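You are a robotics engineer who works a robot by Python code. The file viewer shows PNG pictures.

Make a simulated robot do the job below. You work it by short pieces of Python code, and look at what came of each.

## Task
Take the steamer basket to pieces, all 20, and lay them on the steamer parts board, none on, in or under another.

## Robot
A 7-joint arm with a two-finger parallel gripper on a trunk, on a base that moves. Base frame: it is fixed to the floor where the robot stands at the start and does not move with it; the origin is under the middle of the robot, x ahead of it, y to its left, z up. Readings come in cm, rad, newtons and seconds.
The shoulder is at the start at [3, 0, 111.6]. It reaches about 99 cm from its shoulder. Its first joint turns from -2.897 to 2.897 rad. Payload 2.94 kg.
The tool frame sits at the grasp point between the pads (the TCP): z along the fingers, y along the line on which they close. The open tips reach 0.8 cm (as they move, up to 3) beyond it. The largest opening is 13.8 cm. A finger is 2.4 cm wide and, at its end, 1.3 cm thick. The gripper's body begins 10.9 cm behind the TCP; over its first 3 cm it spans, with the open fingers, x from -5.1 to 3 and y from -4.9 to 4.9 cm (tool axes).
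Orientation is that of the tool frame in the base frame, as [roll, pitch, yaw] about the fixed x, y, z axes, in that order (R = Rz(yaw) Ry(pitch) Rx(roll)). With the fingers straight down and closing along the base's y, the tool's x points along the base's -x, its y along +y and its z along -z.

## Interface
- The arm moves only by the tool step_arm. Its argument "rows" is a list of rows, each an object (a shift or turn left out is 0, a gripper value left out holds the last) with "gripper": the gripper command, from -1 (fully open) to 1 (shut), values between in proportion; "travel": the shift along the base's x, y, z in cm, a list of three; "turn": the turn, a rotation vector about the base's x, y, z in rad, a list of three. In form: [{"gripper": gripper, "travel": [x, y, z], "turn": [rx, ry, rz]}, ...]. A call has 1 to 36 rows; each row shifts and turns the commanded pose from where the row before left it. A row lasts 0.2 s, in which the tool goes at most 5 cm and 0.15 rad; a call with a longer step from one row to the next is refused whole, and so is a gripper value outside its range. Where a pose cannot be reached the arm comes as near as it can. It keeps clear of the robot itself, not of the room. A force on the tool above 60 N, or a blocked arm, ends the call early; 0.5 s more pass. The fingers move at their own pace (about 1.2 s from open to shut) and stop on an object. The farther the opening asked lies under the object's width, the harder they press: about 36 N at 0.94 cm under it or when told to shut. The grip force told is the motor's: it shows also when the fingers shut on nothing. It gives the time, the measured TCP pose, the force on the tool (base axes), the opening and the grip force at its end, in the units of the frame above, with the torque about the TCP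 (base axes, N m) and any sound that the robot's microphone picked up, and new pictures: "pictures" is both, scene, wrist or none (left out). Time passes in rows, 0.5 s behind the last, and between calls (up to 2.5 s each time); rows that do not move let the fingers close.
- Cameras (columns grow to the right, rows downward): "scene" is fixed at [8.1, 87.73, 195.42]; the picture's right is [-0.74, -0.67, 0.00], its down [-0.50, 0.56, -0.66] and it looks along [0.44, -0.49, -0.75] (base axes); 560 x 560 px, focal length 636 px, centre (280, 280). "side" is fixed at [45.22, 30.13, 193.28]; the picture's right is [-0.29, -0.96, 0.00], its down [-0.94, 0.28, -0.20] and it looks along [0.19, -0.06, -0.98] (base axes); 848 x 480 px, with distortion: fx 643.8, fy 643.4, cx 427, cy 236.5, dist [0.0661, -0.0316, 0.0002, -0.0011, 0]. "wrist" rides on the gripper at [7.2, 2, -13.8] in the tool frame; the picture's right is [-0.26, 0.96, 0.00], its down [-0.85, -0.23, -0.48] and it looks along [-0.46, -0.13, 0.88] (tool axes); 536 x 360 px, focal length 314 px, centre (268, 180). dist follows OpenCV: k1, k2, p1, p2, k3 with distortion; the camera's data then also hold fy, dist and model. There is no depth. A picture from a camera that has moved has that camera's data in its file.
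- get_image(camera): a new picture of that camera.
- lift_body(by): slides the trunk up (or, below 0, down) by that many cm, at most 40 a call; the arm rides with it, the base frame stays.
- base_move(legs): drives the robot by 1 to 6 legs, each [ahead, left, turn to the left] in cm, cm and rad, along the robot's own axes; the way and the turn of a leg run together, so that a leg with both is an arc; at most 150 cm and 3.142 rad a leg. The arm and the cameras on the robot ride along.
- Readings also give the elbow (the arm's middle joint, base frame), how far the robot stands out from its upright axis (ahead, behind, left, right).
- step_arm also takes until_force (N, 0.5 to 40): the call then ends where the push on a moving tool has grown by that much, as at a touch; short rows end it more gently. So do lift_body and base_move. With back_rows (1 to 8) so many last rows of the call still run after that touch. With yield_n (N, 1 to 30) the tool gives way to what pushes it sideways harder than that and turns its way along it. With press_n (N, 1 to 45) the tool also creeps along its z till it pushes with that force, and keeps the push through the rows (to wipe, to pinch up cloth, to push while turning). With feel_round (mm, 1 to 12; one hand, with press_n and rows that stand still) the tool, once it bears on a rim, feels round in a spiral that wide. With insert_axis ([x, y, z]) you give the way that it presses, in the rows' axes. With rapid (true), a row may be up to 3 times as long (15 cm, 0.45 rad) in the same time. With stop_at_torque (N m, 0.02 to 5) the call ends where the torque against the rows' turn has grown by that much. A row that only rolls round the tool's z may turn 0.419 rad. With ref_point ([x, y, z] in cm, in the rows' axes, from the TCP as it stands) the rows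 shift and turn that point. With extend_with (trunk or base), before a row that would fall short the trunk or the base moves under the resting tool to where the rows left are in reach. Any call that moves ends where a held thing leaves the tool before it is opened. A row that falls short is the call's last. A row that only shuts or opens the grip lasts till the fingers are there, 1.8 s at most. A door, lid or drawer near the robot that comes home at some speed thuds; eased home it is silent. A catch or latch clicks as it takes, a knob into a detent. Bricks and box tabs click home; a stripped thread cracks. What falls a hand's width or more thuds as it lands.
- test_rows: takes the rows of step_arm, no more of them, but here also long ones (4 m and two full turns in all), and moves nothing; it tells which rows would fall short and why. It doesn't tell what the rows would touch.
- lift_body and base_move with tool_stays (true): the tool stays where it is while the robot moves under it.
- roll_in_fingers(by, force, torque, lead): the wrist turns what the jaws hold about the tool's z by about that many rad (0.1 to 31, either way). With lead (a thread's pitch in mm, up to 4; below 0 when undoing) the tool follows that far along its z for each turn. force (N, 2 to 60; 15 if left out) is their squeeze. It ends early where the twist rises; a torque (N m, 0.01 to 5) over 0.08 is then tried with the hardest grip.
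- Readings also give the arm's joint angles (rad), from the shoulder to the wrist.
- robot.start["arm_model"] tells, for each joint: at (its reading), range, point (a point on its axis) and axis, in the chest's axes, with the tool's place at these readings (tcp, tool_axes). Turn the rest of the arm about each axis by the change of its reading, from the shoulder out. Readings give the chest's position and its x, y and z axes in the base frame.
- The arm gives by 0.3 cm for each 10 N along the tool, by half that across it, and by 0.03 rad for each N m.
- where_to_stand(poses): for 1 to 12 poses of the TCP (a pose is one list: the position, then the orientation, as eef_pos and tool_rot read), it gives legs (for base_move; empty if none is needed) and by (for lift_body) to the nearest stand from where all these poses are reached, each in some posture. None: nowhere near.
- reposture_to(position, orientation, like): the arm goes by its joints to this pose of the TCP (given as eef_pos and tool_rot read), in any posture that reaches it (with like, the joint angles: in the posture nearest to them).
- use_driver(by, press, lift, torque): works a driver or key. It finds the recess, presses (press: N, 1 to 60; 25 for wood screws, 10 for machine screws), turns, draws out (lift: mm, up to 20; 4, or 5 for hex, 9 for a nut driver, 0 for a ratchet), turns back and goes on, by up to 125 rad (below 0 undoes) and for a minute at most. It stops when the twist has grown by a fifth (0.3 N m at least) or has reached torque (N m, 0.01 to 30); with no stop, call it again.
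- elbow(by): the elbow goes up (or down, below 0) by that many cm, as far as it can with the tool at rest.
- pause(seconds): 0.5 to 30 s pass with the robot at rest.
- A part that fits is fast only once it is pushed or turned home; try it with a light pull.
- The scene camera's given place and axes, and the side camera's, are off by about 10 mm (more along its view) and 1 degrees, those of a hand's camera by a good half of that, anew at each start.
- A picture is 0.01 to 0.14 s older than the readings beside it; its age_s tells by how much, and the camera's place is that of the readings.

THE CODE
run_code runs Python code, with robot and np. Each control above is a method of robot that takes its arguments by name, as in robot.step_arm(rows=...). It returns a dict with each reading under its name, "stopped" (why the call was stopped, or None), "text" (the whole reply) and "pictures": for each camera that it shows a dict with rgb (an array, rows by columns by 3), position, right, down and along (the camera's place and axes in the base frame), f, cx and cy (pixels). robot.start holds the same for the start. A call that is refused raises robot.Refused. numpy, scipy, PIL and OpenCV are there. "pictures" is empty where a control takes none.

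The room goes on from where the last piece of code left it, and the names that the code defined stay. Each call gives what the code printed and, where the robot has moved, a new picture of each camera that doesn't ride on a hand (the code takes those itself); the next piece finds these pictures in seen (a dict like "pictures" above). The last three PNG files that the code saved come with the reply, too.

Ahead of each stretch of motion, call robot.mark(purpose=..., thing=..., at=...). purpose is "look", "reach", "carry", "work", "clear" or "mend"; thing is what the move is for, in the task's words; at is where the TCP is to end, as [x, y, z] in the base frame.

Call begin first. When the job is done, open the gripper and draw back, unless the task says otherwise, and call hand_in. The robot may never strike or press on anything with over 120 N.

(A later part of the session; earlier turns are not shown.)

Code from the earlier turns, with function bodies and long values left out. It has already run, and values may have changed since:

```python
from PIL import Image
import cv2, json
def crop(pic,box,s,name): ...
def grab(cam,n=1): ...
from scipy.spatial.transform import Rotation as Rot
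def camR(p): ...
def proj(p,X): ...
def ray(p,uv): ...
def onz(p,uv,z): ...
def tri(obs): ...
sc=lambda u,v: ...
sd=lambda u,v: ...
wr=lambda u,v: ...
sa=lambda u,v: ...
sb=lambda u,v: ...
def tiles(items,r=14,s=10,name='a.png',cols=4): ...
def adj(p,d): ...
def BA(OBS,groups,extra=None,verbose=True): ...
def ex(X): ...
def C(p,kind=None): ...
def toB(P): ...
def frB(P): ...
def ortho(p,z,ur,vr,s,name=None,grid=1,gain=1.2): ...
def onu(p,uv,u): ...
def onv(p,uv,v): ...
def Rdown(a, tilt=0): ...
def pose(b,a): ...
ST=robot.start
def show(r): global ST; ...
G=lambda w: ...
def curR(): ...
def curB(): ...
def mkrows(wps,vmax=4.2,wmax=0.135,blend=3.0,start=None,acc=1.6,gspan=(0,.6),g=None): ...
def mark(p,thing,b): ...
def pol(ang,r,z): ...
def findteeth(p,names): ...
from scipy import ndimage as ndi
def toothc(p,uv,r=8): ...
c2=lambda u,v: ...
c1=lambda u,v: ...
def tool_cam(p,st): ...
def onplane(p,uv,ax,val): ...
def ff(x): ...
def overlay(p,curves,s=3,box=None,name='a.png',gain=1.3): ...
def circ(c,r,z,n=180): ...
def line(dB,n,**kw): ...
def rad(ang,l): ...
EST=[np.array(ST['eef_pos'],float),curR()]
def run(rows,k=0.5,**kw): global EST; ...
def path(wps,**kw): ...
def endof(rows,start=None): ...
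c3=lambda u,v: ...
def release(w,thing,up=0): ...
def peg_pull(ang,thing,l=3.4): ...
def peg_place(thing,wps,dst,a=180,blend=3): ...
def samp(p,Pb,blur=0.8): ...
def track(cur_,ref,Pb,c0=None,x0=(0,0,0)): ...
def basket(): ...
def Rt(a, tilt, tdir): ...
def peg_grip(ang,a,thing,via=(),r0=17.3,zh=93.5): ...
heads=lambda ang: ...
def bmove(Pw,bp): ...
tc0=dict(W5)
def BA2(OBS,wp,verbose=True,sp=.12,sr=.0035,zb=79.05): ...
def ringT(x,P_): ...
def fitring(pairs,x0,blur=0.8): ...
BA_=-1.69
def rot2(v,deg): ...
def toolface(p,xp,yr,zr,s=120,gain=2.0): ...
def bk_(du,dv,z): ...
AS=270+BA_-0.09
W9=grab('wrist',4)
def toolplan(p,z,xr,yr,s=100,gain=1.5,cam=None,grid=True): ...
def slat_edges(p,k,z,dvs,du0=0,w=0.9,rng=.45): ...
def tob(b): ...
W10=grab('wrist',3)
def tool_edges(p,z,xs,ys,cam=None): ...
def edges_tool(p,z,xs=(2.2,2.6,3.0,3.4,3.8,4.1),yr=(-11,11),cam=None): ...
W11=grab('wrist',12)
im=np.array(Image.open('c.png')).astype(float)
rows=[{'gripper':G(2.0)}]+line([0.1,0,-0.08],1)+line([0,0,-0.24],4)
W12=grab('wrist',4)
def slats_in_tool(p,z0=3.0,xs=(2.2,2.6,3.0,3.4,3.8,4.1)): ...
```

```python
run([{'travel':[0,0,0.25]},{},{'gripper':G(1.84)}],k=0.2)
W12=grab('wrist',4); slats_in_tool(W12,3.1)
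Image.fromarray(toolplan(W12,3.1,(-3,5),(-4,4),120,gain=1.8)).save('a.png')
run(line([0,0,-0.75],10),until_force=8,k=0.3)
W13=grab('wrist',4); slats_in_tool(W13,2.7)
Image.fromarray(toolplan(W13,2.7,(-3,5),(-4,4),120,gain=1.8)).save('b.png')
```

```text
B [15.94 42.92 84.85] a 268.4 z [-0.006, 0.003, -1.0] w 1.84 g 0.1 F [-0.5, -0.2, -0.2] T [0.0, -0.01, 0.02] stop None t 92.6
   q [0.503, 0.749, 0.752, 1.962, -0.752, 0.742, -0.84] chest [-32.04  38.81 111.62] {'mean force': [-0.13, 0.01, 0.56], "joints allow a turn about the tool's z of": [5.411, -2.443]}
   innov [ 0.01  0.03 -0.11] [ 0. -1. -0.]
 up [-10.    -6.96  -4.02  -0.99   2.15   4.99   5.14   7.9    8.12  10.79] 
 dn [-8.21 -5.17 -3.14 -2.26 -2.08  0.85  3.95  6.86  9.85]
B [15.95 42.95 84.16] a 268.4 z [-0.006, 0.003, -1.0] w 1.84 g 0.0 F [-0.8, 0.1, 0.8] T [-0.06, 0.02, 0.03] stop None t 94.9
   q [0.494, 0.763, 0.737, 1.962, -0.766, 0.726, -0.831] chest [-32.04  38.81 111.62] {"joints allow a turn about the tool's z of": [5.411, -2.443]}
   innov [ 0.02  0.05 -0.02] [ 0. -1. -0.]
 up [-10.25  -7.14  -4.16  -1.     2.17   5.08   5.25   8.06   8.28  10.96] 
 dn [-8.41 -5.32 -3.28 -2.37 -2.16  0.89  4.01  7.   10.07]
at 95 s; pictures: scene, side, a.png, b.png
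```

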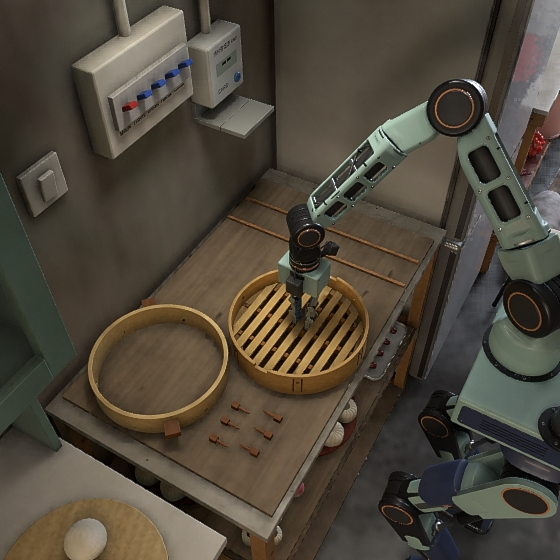

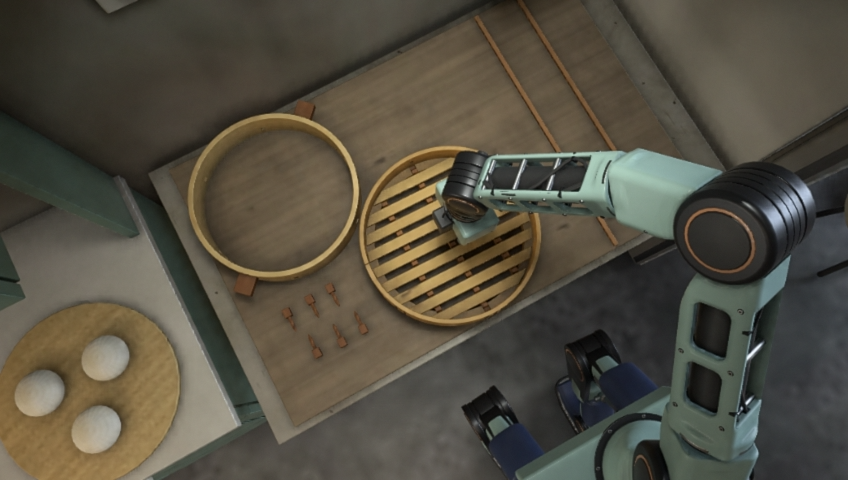

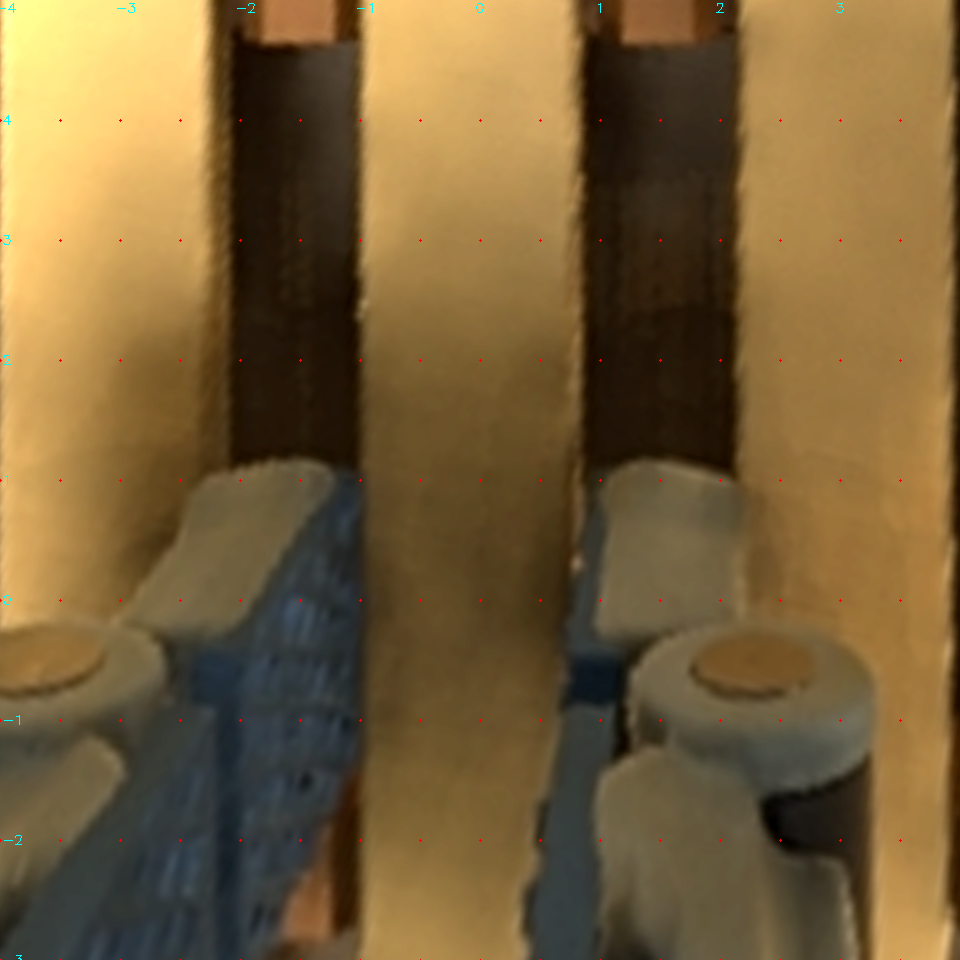

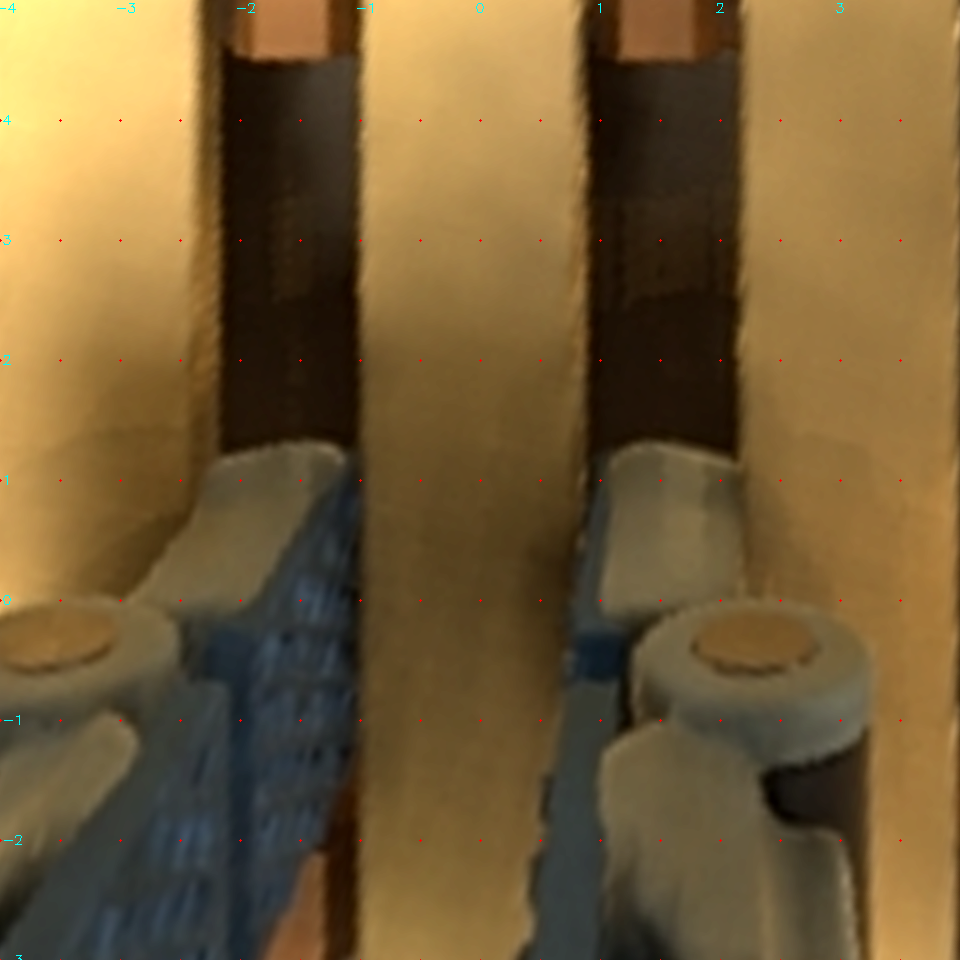

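```python
run([{'gripper':G(1.15)}],k=0.3)
assert ST['width']>1.6
mark('carry','middle slat',(2.2,13,82.6))
rows=line([0,0,.4],1)+line([0,0,1.0],1)+line([0,0,3.8],2)
run(rows)
W11=grab('wrist',3); crop(W11,(0,0,536,360),2.5,'a.png')
S11=grab('scene',3); crop(S11,(210,225,390,415),5,'b.png')
```

```text
B [15.95 42.95 84.15] a 268.4 z [-0.006, 0.003, -1.0] w 1.78 g 19.8 F [0.3, 0.4, 0.4] T [0.0, 0.01, 0.02] stop None t 95.5
   q [0.494, 0.763, 0.737, 1.962, -0.766, 0.726, -0.831] chest [-32.04  38.81 111.62] {'mean force': [0.15, -0.26, -0.2], "joints allow a turn about the tool's z of": [5.411, -2.443]}
   innov [ 0.01  0.04 -0.03] [ 0. -1. -0.]
B [15.95 42.92 89.35] a 268.4 z [-0.006, 0.003, -1.0] w 1.78 g 19.2 F [1.0, -0.4, -0.7] T [0.02, 0.02, -0.02] stop None t 96.8
   q [0.553, 0.67, 0.824, 1.948, -0.665, 0.824, -0.904] chest [-32.02  38.81 111.62] {"joints allow a turn about the tool's z of": [5.411, -2.443]}
   innov [ 0.01 -0.01 -0.02] [ 0. -1. -0.]
at 97 s; pictures: scene, side, a.png, b.png
```

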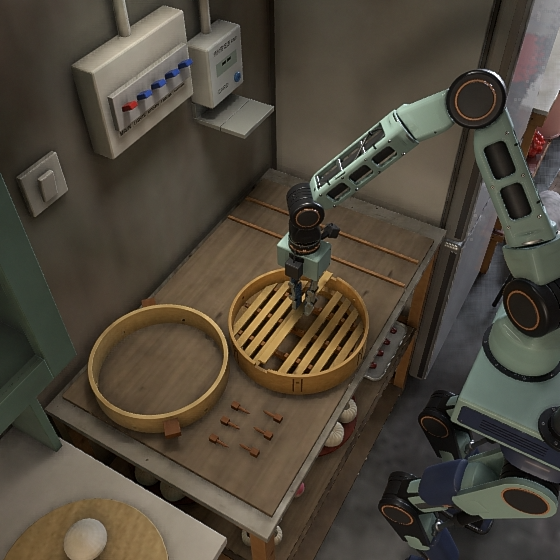

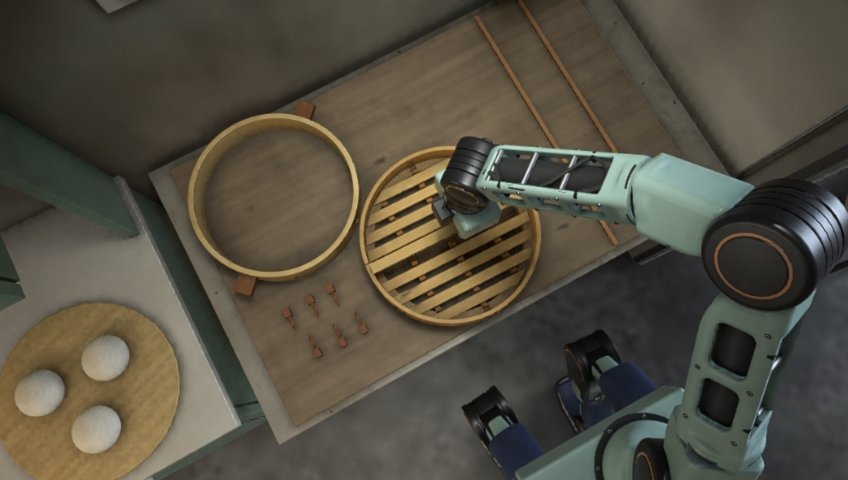

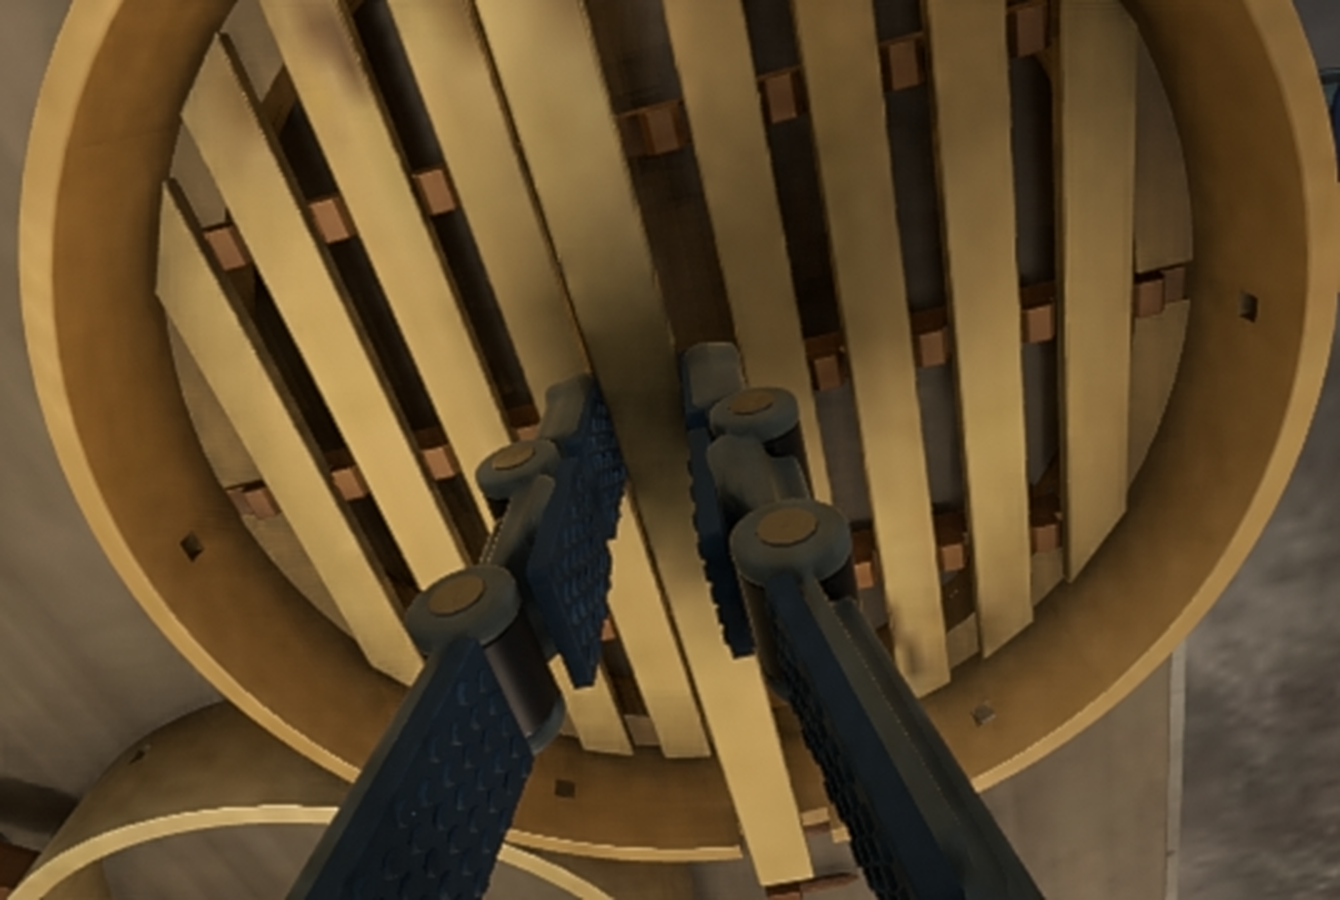

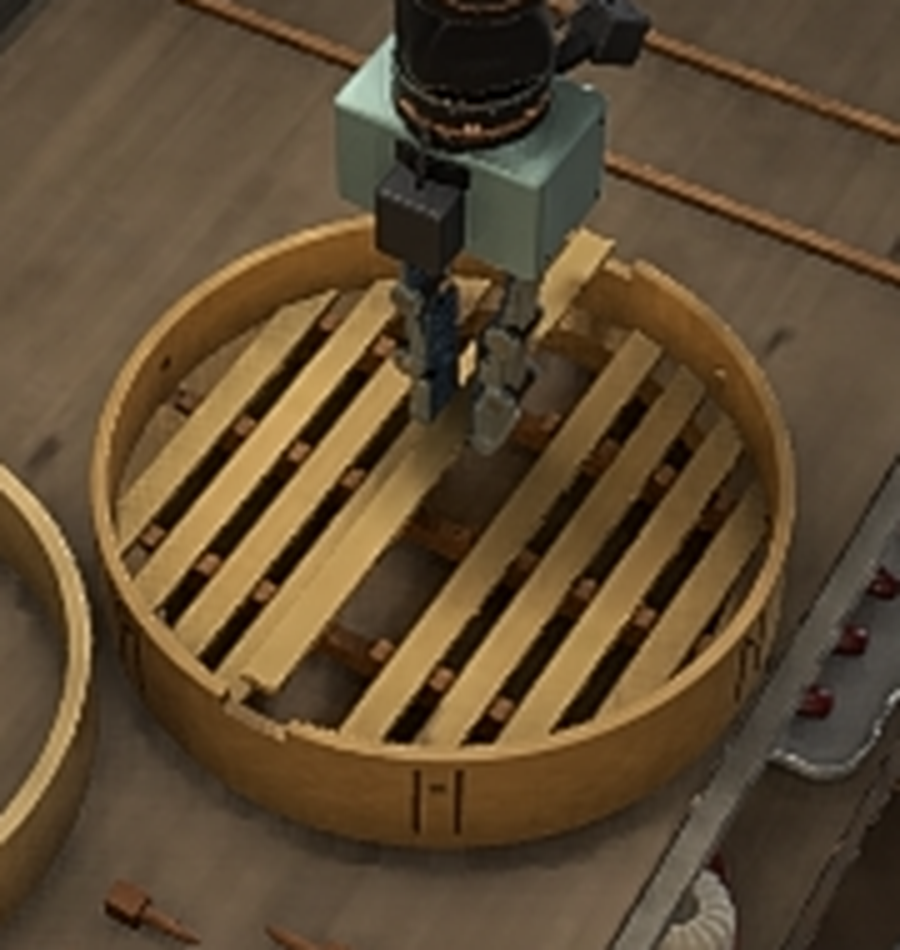

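```python
b=toB(EST[0])
rows=path([((b[0]-.5,b[1]-1.5,91.6),AS),((2.2,13,91.2),270),((2.2,13,83.3),270)],blend=[1.5,4])
t=robot.test_rows(rows=rows)['text']; print(len(rows),t); assert t.startswith('every')
run(rows)
run(line([0,0,-1.05],7),until_force=2)
W11=grab('wrist',3); crop(W11,(0,0,536,360),2.5,'a.png')
```

```text
12 every row is in reach
B [ 2.16 13.19 83.3 ] a 269.8 z [-0.001, 0.003, -1.0] w 1.78 g 20.1 F [-0.3, -0.2, 0.3] T [0.02, 0.05, 0.0] stop None t 99.7
   q [1.285, 0.688, 0.709, 2.128, -0.798, 0.614, -1.569] chest [-32.06  38.78 111.59] {"joints allow a turn about the tool's z of": [6.283, -1.745]}
   innov [-0.04  0.19 -0.  ] [ 3.  1. -4.]
B [ 2.25 13.05 82.72] a 269.8 z [-0.001, 0.003, -1.0] w 1.78 g 20.5 F [0.4, -0.8, 0.3] T [-0.01, -0.01, -0.01] stop stopped in row 5: the force on the tool changed by as much as was asked; the commanded pose now lies on the row's line, as far along as the tool got t 101.2
   q [1.276, 0.7, 0.695, 2.126, -0.81, 0.606, -1.562] chest [-32.07  38.78 111.59] {"joints allow a turn about the tool's z of": [6.283, -1.745], 'stopped in row 5': "the force on the tool changed by as much as was asked; the commanded pose now lies on the row's line, as far along as the tool got"}
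   innov [ 0.07 -0.04  0.47] [ 1.  1. -2.]
at 101 s; pictures: scene, side, a.png
```

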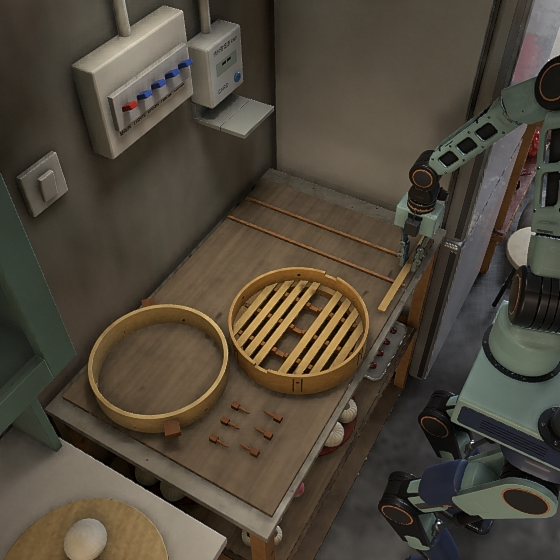

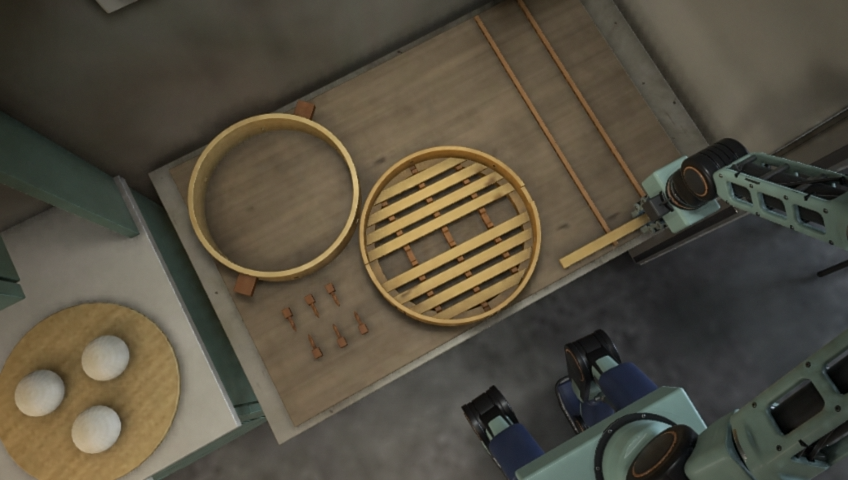

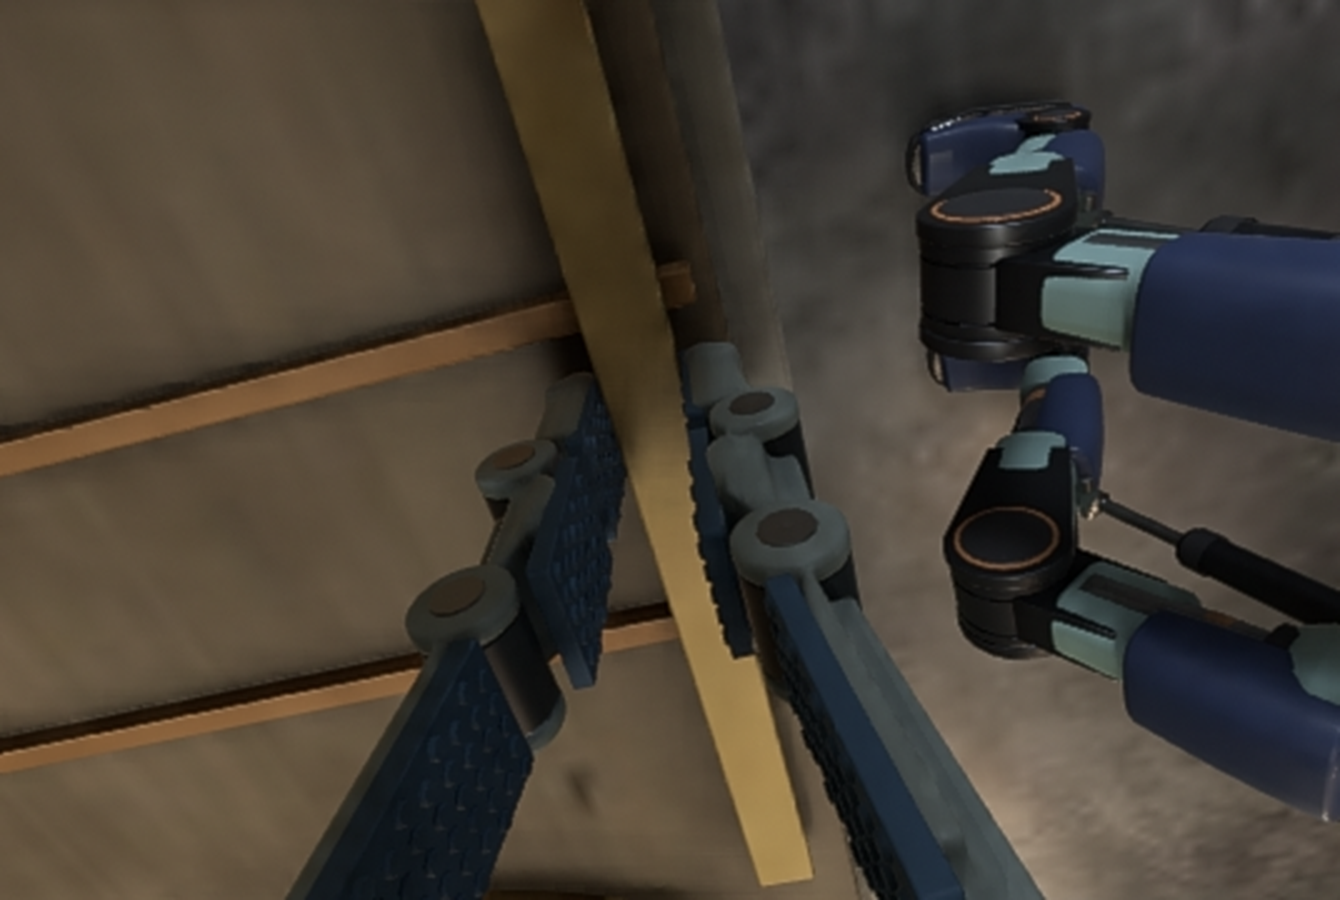

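```python
ZS=81.8; PH=13; WO=2.3; MM=0.11
def slatR(k,a=None):
    s=1 if k<0 else -1; a=AS if a is None else a
    return Rt(a,PH,(a-90) if s>0 else (a+90))
def slat_tcp(k,edgeA,dA,dv=-2.1):
    s=1 if k<0 else -1; f=np.radians(PH)
    return edgeA-s*MM+s*3.0*np.sin(f)+s*WO/2*np.cos(f), dv, ZS-dA+3.0*np.cos(f)-WO/2*np.sin(f)
def slat_hover(k,dv=-2.1):
    s=1 if k<0 else -1
    b=toB(EST[0]); u,v,z=slat_tcp(k,3*k-s*.9,0.3,dv); zt=EST[1].as_matrix()[:,2]
    mark('reach','slat',bk_(u,v,z))
    up=toB(EST[0]-zt*np.array([.4,.4,1])*7.5)
    rows=[{'gripper':G(WO)}]+path([((up[0],up[1],91.5),None),(bk_(u,v,91.5),slatR(k)),(bk_(u,v,z+1.2),slatR(k))],blend=[4,4])
    t=robot.test_rows(rows=rows)['text']; print(len(rows),t); assert t.startswith('every')
    run(rows)
def slat_measure(k,dv=-2.1,name='a.png'):
    s=1 if k<0 else -1
    W=grab('wrist',4); rb=curB(); z=ZS+(rb[2]-toB(EST[0])[2])*.7
    dvs=np.array([dv-2.0,dv-2.6,dv-3.2,dv-3.8]); 
    E=slat_edges(W,k,z,dvs,du0=tob(rb)[0]-tob(toB(EST[0]))[0],rng=.5); e=np.nanmedian(E,0)
    e2=np.nanmedian(slat_edges(W,k,z,[-9,-9.6,-10.2] if abs(k)<3 else [-8.5,-6.5],du0=e.mean()-3*k),0)
    t=tob(rb); print('edges',E.T,'far',e2,'tcp',t,'zdiff',rb[2]-toB(EST[0])[2])
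    cur=[(np.array([bk_(u_,v_,z) for v_ in np.arange(-7,3,.25)]),(255,0,0)) for u_ in e]
    overlay(W,cur,5,(170,60,370,230),name,gain=1.8)
    edgeA=(e[0]+.02) if s>0 else (e[1]-.02)
    return slat_tcp(k,edgeA,0.3,dv)[0]-t[0],dv-t[1],e,W
slat_hover(-1)
du,dv_,e,Wh=slat_measure(-1); print(du,dv_)
```

```text
14 every row is in reach
B [13.6  43.17 85.44] a 268.8 z [-0.216, -0.046, -0.975] w 2.33 g 0.0 F [-0.5, -0.3, 0.0] T [0.04, 0.01, -0.02] stop None t 104.7
   q [0.492, 0.834, 0.78, 1.826, -0.621, 1.004, -0.956] chest [-32.08  38.78 111.59] {"joints allow a turn about the tool's z of": [5.236, -2.443]}
   innov [ 0.01 -0.06  0.08] [-3. -5. 10.]
edges [[-4.11 -4.12 -4.12 -4.12]
 [-2.25 -2.26 -2.27 -2.28]] far [-4.14 -2.29] tcp [-2.2  -2.16] zdiff 0.03779175906986154
-0.20487164327655316 0.059009913969234606
at 105 s; pictures: scene, side, a.png
```

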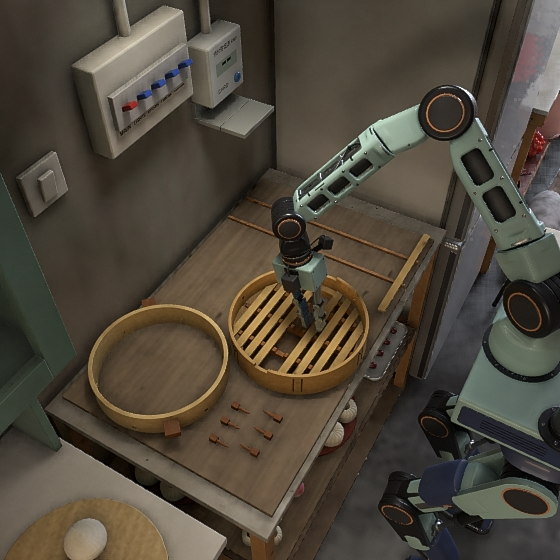

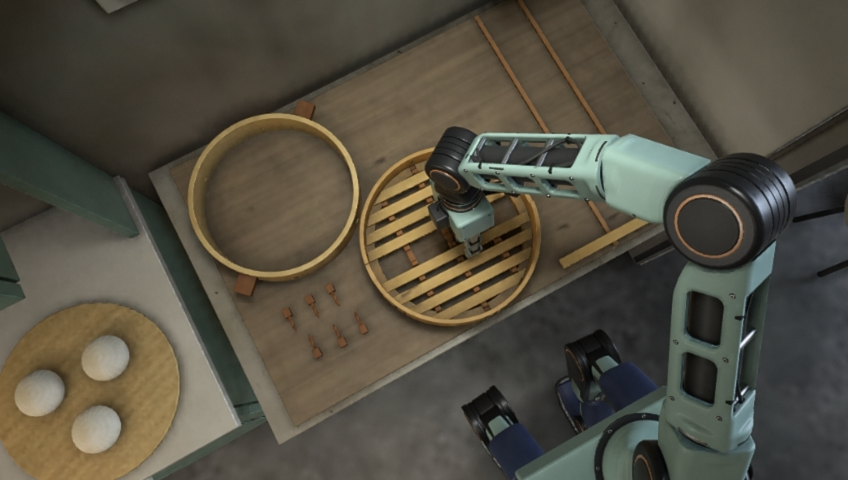

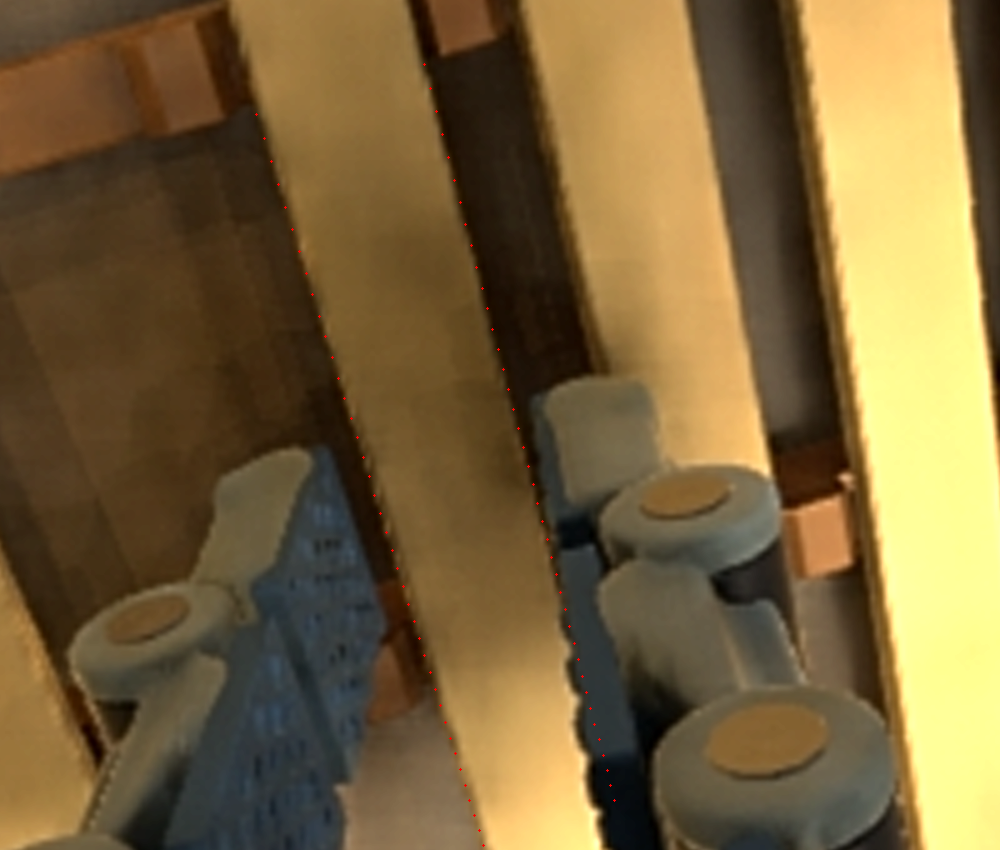

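```python
def slat_down(du,dv_):
    d=rot2([du,dv_*0.7],BA_)
    rows=line([d[0],d[1],-0.4],1)+line([0,0,-0.35],1)+line([0,0,-0.6],5)
    return run(rows,until_force=2.5)
slat_down(du,dv_)
Wa=grab('wrist',3)
run([{'gripper':G(1.15)}],k=.3)
Wb=grab('wrist',3)
def two(Wa,Wb,name='a.png'):
    A=[np.clip(cv2.resize(w['rgb'][60:230,190:350],None,fx=5,fy=5,interpolation=cv2.INTER_CUBIC)*1.8,0,255).astype(np.uint8) for w in (Wa,Wb)]
    Image.fromarray(np.hstack(A)).save(name)
two(Wa,Wb)
```

```text
B [13.32 43.21 84.42] a 268.7 z [-0.216, -0.046, -0.975] w 2.33 g 0.1 F [1.0, 1.0, 0.0] T [0.02, -0.02, -0.02] stop stopped in row 6: the force on the tool changed by as much as was asked; the commanded pose now lies on the row's line, as far along as the tool got t 106.5
   q [0.482, 0.85, 0.766, 1.834, -0.632, 0.981, -0.946] chest [-32.07  38.78 111.59] {"joints allow a turn about the tool's z of": [5.236, -2.443], 'stopped in row 6': "the force on the tool changed by as much as was asked; the commanded pose now lies on the row's line, as far along as the tool got"}
   innov [-0.07 -0.04  0.37] [-2. -2.  3.]
B [13.31 43.2  84.41] a 268.7 z [-0.216, -0.046, -0.975] w 1.86 g 23.4 F [0.5, 0.1, 0.0] T [0.01, -0.01, -0.01] stop None t 107.3
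   q [0.482, 0.85, 0.766, 1.834, -0.634, 0.981, -0.946] chest [-32.06  38.78 111.59] {'mean force': [0.28, -0.25, 0.13], "joints allow a turn about the tool's z of": [5.236, -2.443]}
   innov [-0.01 -0.01 -0.01] [0. 0. 0.]
at 107 s; pictures: scene, side, a.png
```

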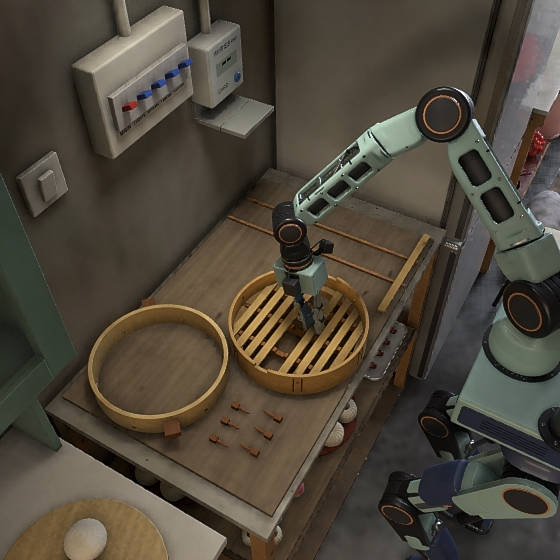

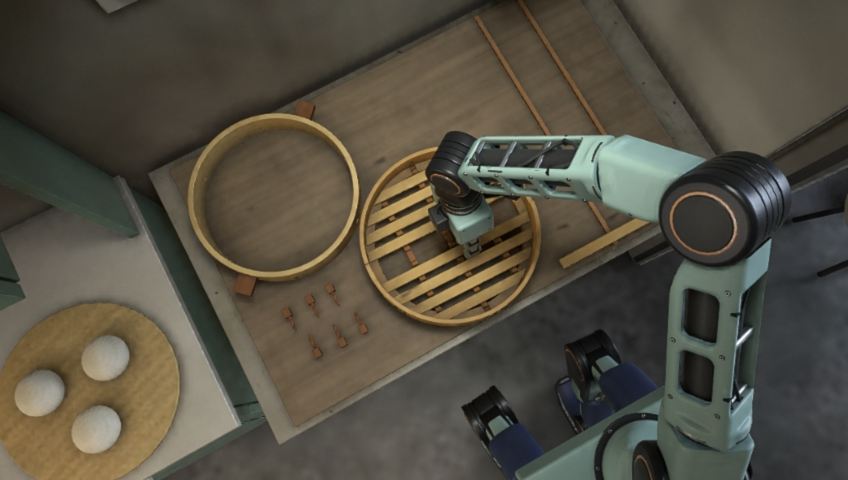

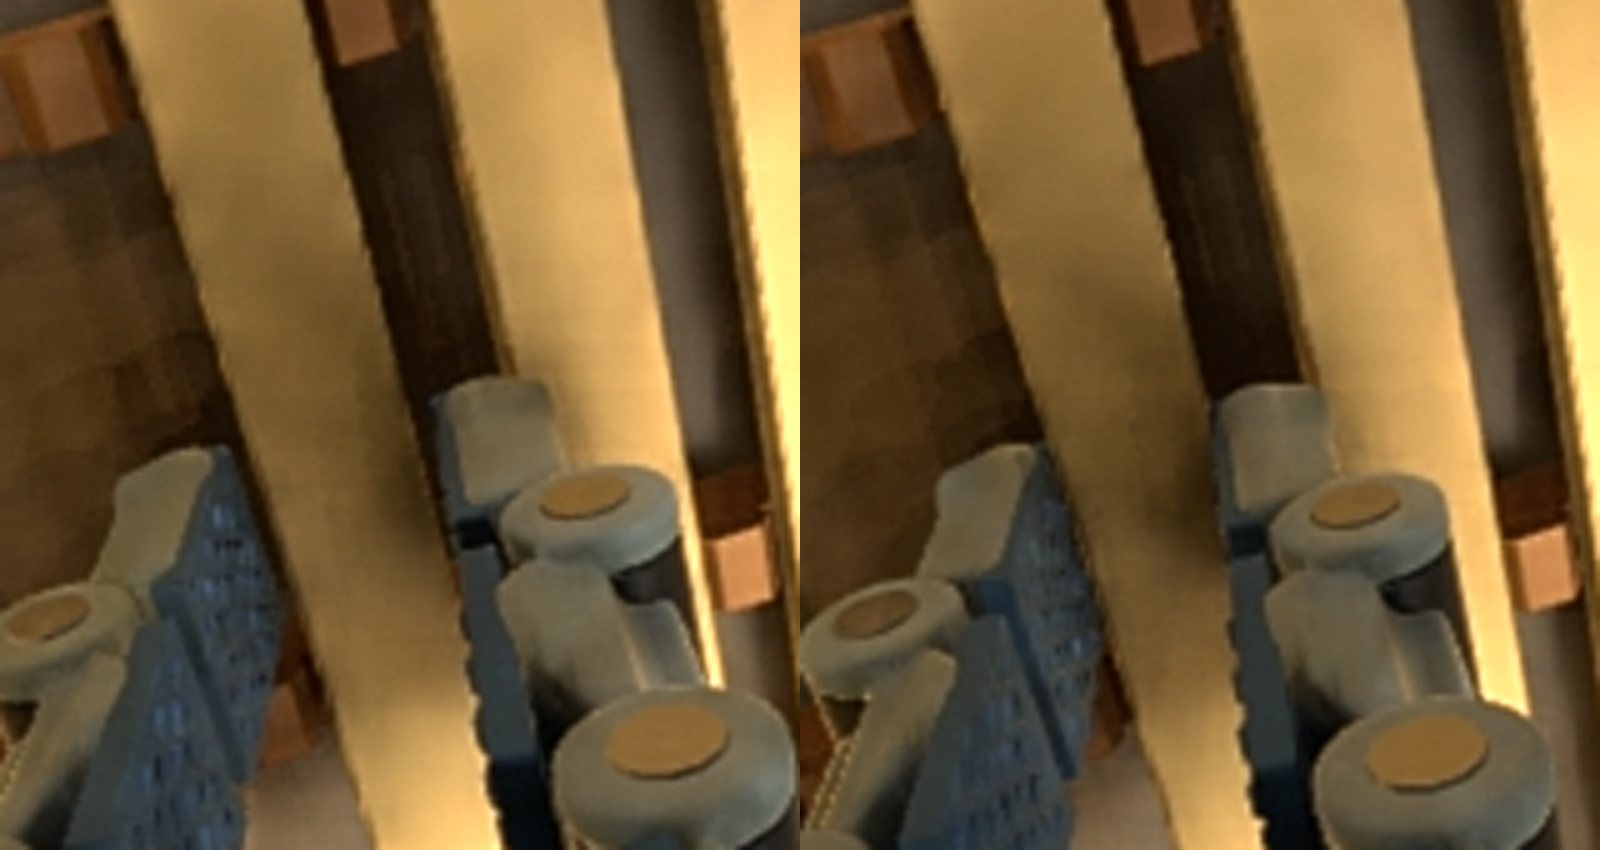

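```python
def plane_z(W,ks,dvs=(-4.2,-4.8,-5.4,-6.0),z=81.8,du0=-.1):
    cam=toB(C(W)['position'])
    for it_ in range(2):
        c=[]
        for k in ks:
            e=np.nanmedian(slat_edges(W,k,z,np.array(dvs),du0=du0,rng=.5),0)
            # edge away from the camera is a clean silhouette
            side=3*k-tob(cam)[0]
            c.append(e[1]-.92 if side>0 else e[0]+.92)
        p=np.polyfit(ks,c,1); z=cam[2]-(cam[2]-z)*3.0/p[0]
    return z,np.round(np.array(c)-3*np.array(ks),2)
for n,W in (('W9',W9),('W13',W13),('Wh',Wh),('Wa',Wa),('Wb',Wb)):
    ks=[-3,-2,2,3]
    z,c=plane_z(W,ks); Rtool=camR(W)@camR(tc0).T; tcp=W['position']-Rtool@tc0['position']
    print(n,round(z,2),c,'tcp above slat top',round(tcp[2]-z,2))
```

```text
W9 81.83 [-0.14 -0.17 -0.16 -0.15] tcp above slat top 3.85
W13 81.8 [-0.13 -0.12 -0.14 -0.12] tcp above slat top 2.3
Wh 81.87 [-0.12 -0.11 -0.13 -0.12] tcp above slat top 3.58
Wa 81.93 [-0.06 -0.1  -0.08 -0.09] tcp above slat top 2.54
Wb 81.92 [-0.06 -0.1  -0.08 -0.09] tcp above slat top 2.53
at 107 s; pictures: none, as the robot has not moved
```

```python
ZG=toB(EST[0])[2]; print(ZG)
mark('carry','slat',(6.6,13.2,ZG-1.4))
rows=line([0,0,.5],2)+line([0,0,1.0],1)+line([0,0,3.8],2)
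run(rows)
Wc=grab('wrist',3); two(Wb,Wc)
S11=grab('scene',3); crop(S11,(210,225,390,415),5,'b.png')
```

```text
84.417
B [13.26 43.31 89.53] a 268.7 z [-0.216, -0.046, -0.975] w 1.86 g 22.8 F [-0.3, -0.3, 0.4] T [-0.01, 0.02, 0.02] stop None t 108.7
   q [0.524, 0.75, 0.829, 1.829, -0.553, 1.072, -0.99] chest [-32.07  38.78 111.59] {"joints allow a turn about the tool's z of": [5.236, -2.443]}
   innov [-0.06  0.11 -0.19] [0. 0. 0.]
at 109 s; pictures: scene, side, a.png, b.png
```

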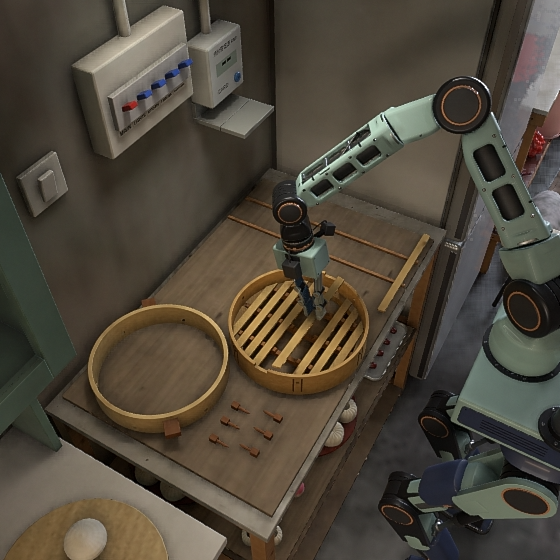

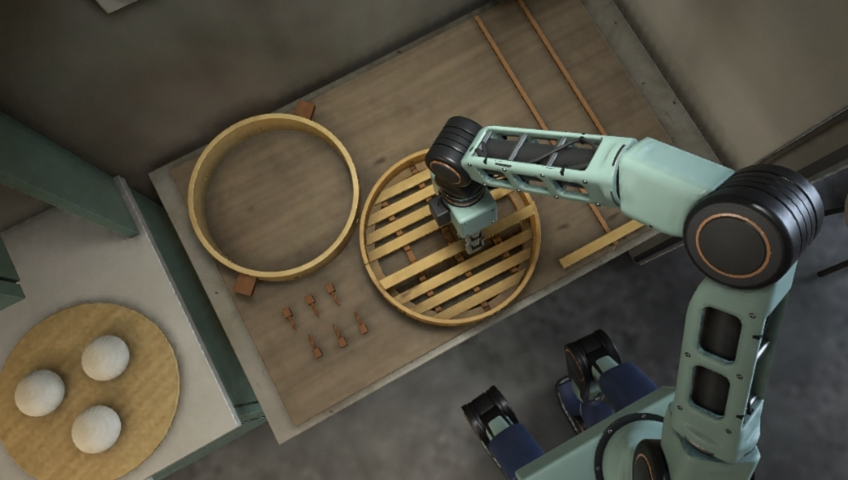

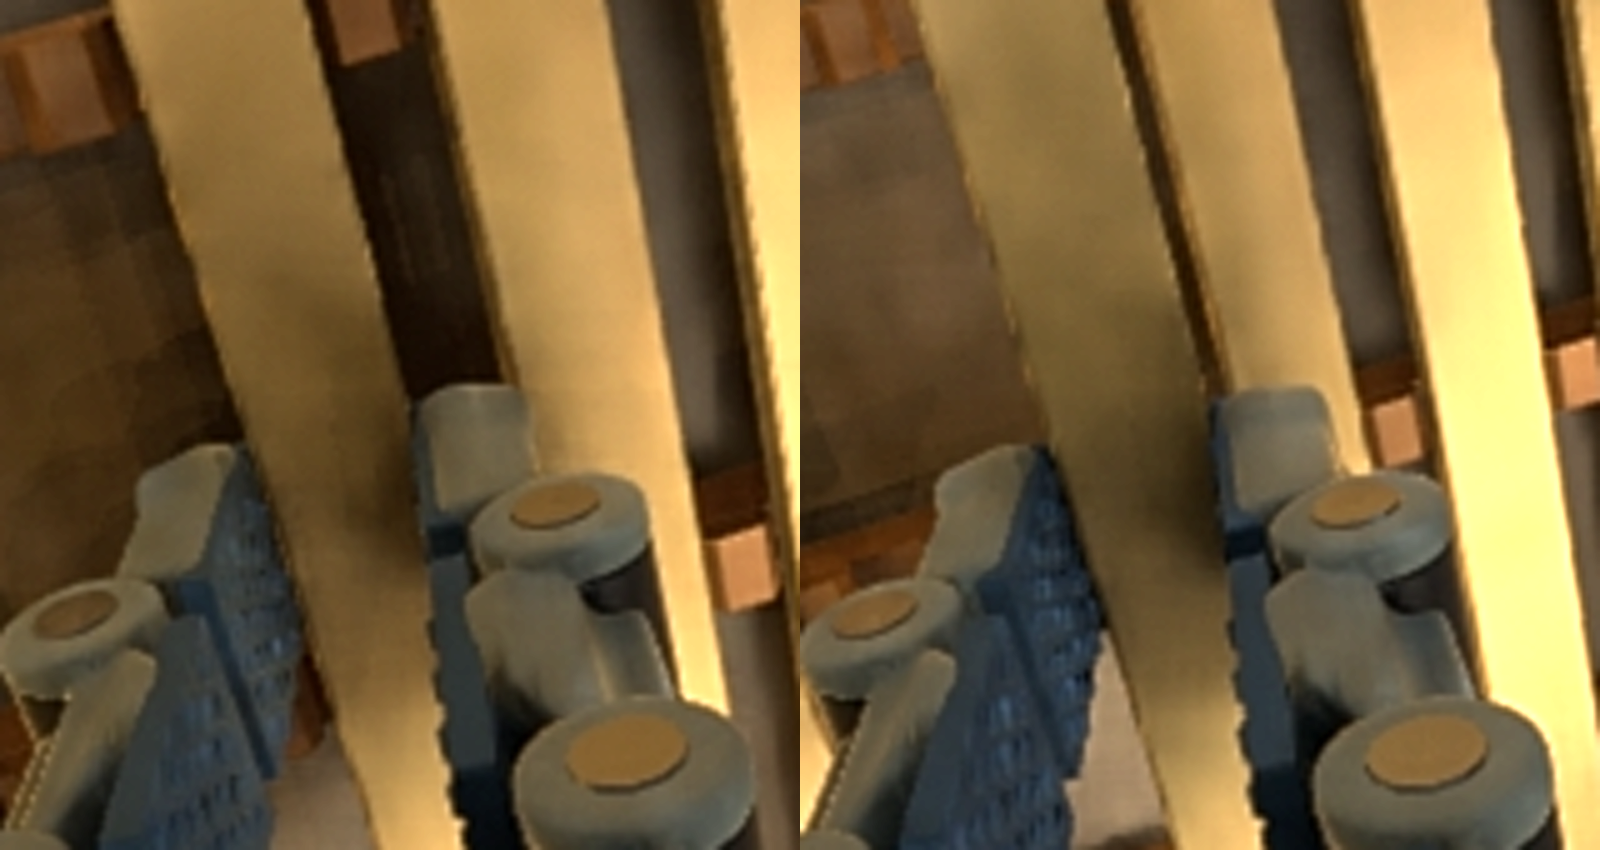

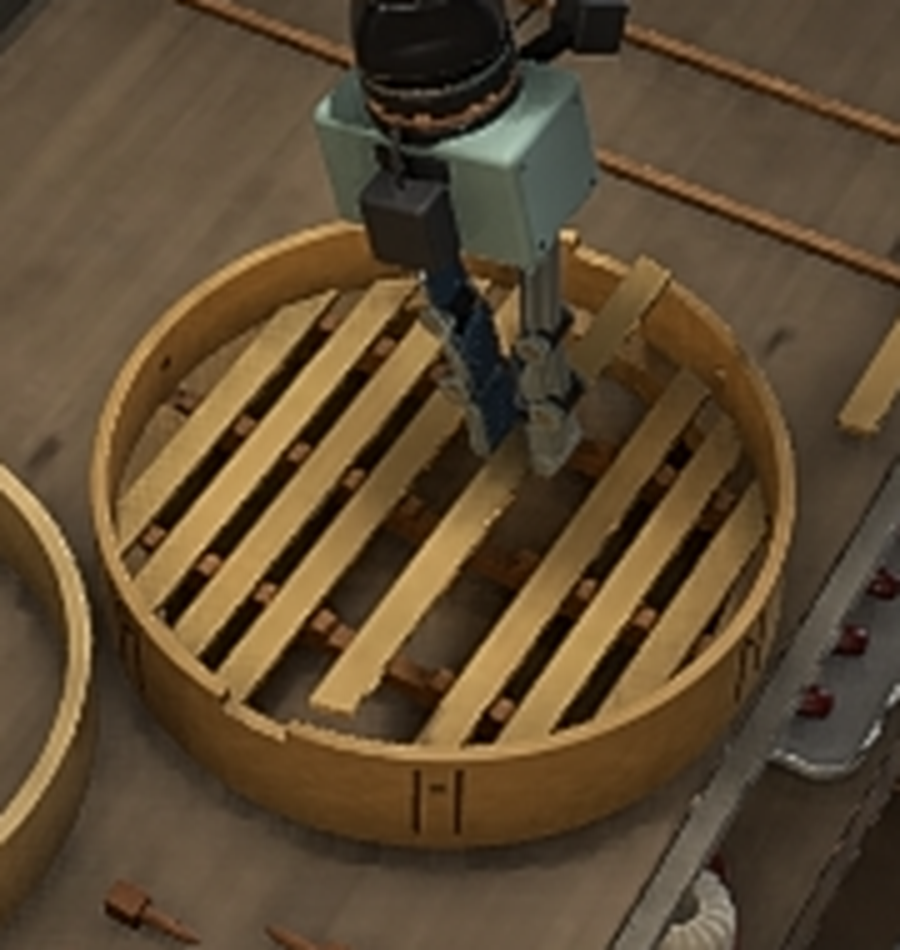

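```python
def slat_place(k,uslot,ZG,lift=False,dv=-2.1,vc=15.2):
    s=1 if k<0 else -1
    b=toB(EST[0]); Rg=EST[1]; Rp=Rot.from_rotvec([0,0,np.radians(270-AS)])*slatR(k); ut=uslot+s*2.85*np.tan(np.radians(PH)); zt=ZG-1.40
    mark('carry','slat',(ut,vc+dv,zt))
    pre=(line([0,0,.5],2)+line([0,0,1.1],1)+line([0,0,2.0],1)+line([0,0,1.8],1)) if lift else []
    st=endof(pre); b=toB(st[0])
    rows=path([((b[0]+(ut-b[0])*.06,b[1]-1.5,91.8),None),((ut,vc+dv,91.4),Rp),((ut,vc+dv,zt),Rp)],blend=[1.5,3.5],start=st)
    last=rows.pop(); h={k_:[x/2 for x in v] for k_,v in last.items()}; rows=pre+rows+[h,h]
    t=robot.test_rows(rows=rows)['text']; print(len(rows),t); assert t.startswith('every')
    r=run(rows); assert not r['stopped'] and r['width']>1.6 and r['contact_force'][2]<10
slat_place(-1,5.8,ZG)
Wc=grab('wrist',3); crop(Wc,(0,0,536,360),2.5,'b.png')
PH=15.5
slat_hover(-2)
du,dv_,e,Wh=slat_measure(-2); print(du,dv_)
```

```text
13 every row is in reach
B [ 6.49 13.05 83.02] a 269.6 z [-0.226, -0.046, -0.973] w 1.86 g 23.2 F [-0.3, -1.3, 0.1] T [-0.01, 0.0, 0.02] stop None t 111.8
   q [1.059, 0.852, 0.674, 1.815, -0.745, 0.984, -1.545] chest [-32.09  38.8  111.6 ] {"joints allow a turn about the tool's z of": [5.934, -1.745]}
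   innov [ 0.03 -0.05  0.  ] [ 1.  6. -7.]
14 every row is in reach
B [10.68 43.2  85.3 ] a 268.2 z [-0.263, -0.049, -0.964] w 2.24 g 0.1 F [0.4, -0.2, -0.8] T [-0.03, -0.06, -0.01] stop None t 115.5
   q [0.508, 0.813, 0.784, 1.888, -0.586, 1.004, -0.951] chest [-32.09  38.75 111.4 ] {"joints allow a turn about the tool's z of": [5.411, -2.443]}
   innov [-0.03 -0.11  0.02] [-0.  0. -1.]
edges [[-7.13 -7.14 -7.14 -7.14]
 [-5.24 -5.25 -5.26 -5.26]] far [-7.15 -5.29] tcp [-5.12 -2.21] zdiff 0.00821638643206768
-0.19774464045756268 0.11195503890322778
at 115 s; pictures: scene, side, b.png, a.png
```

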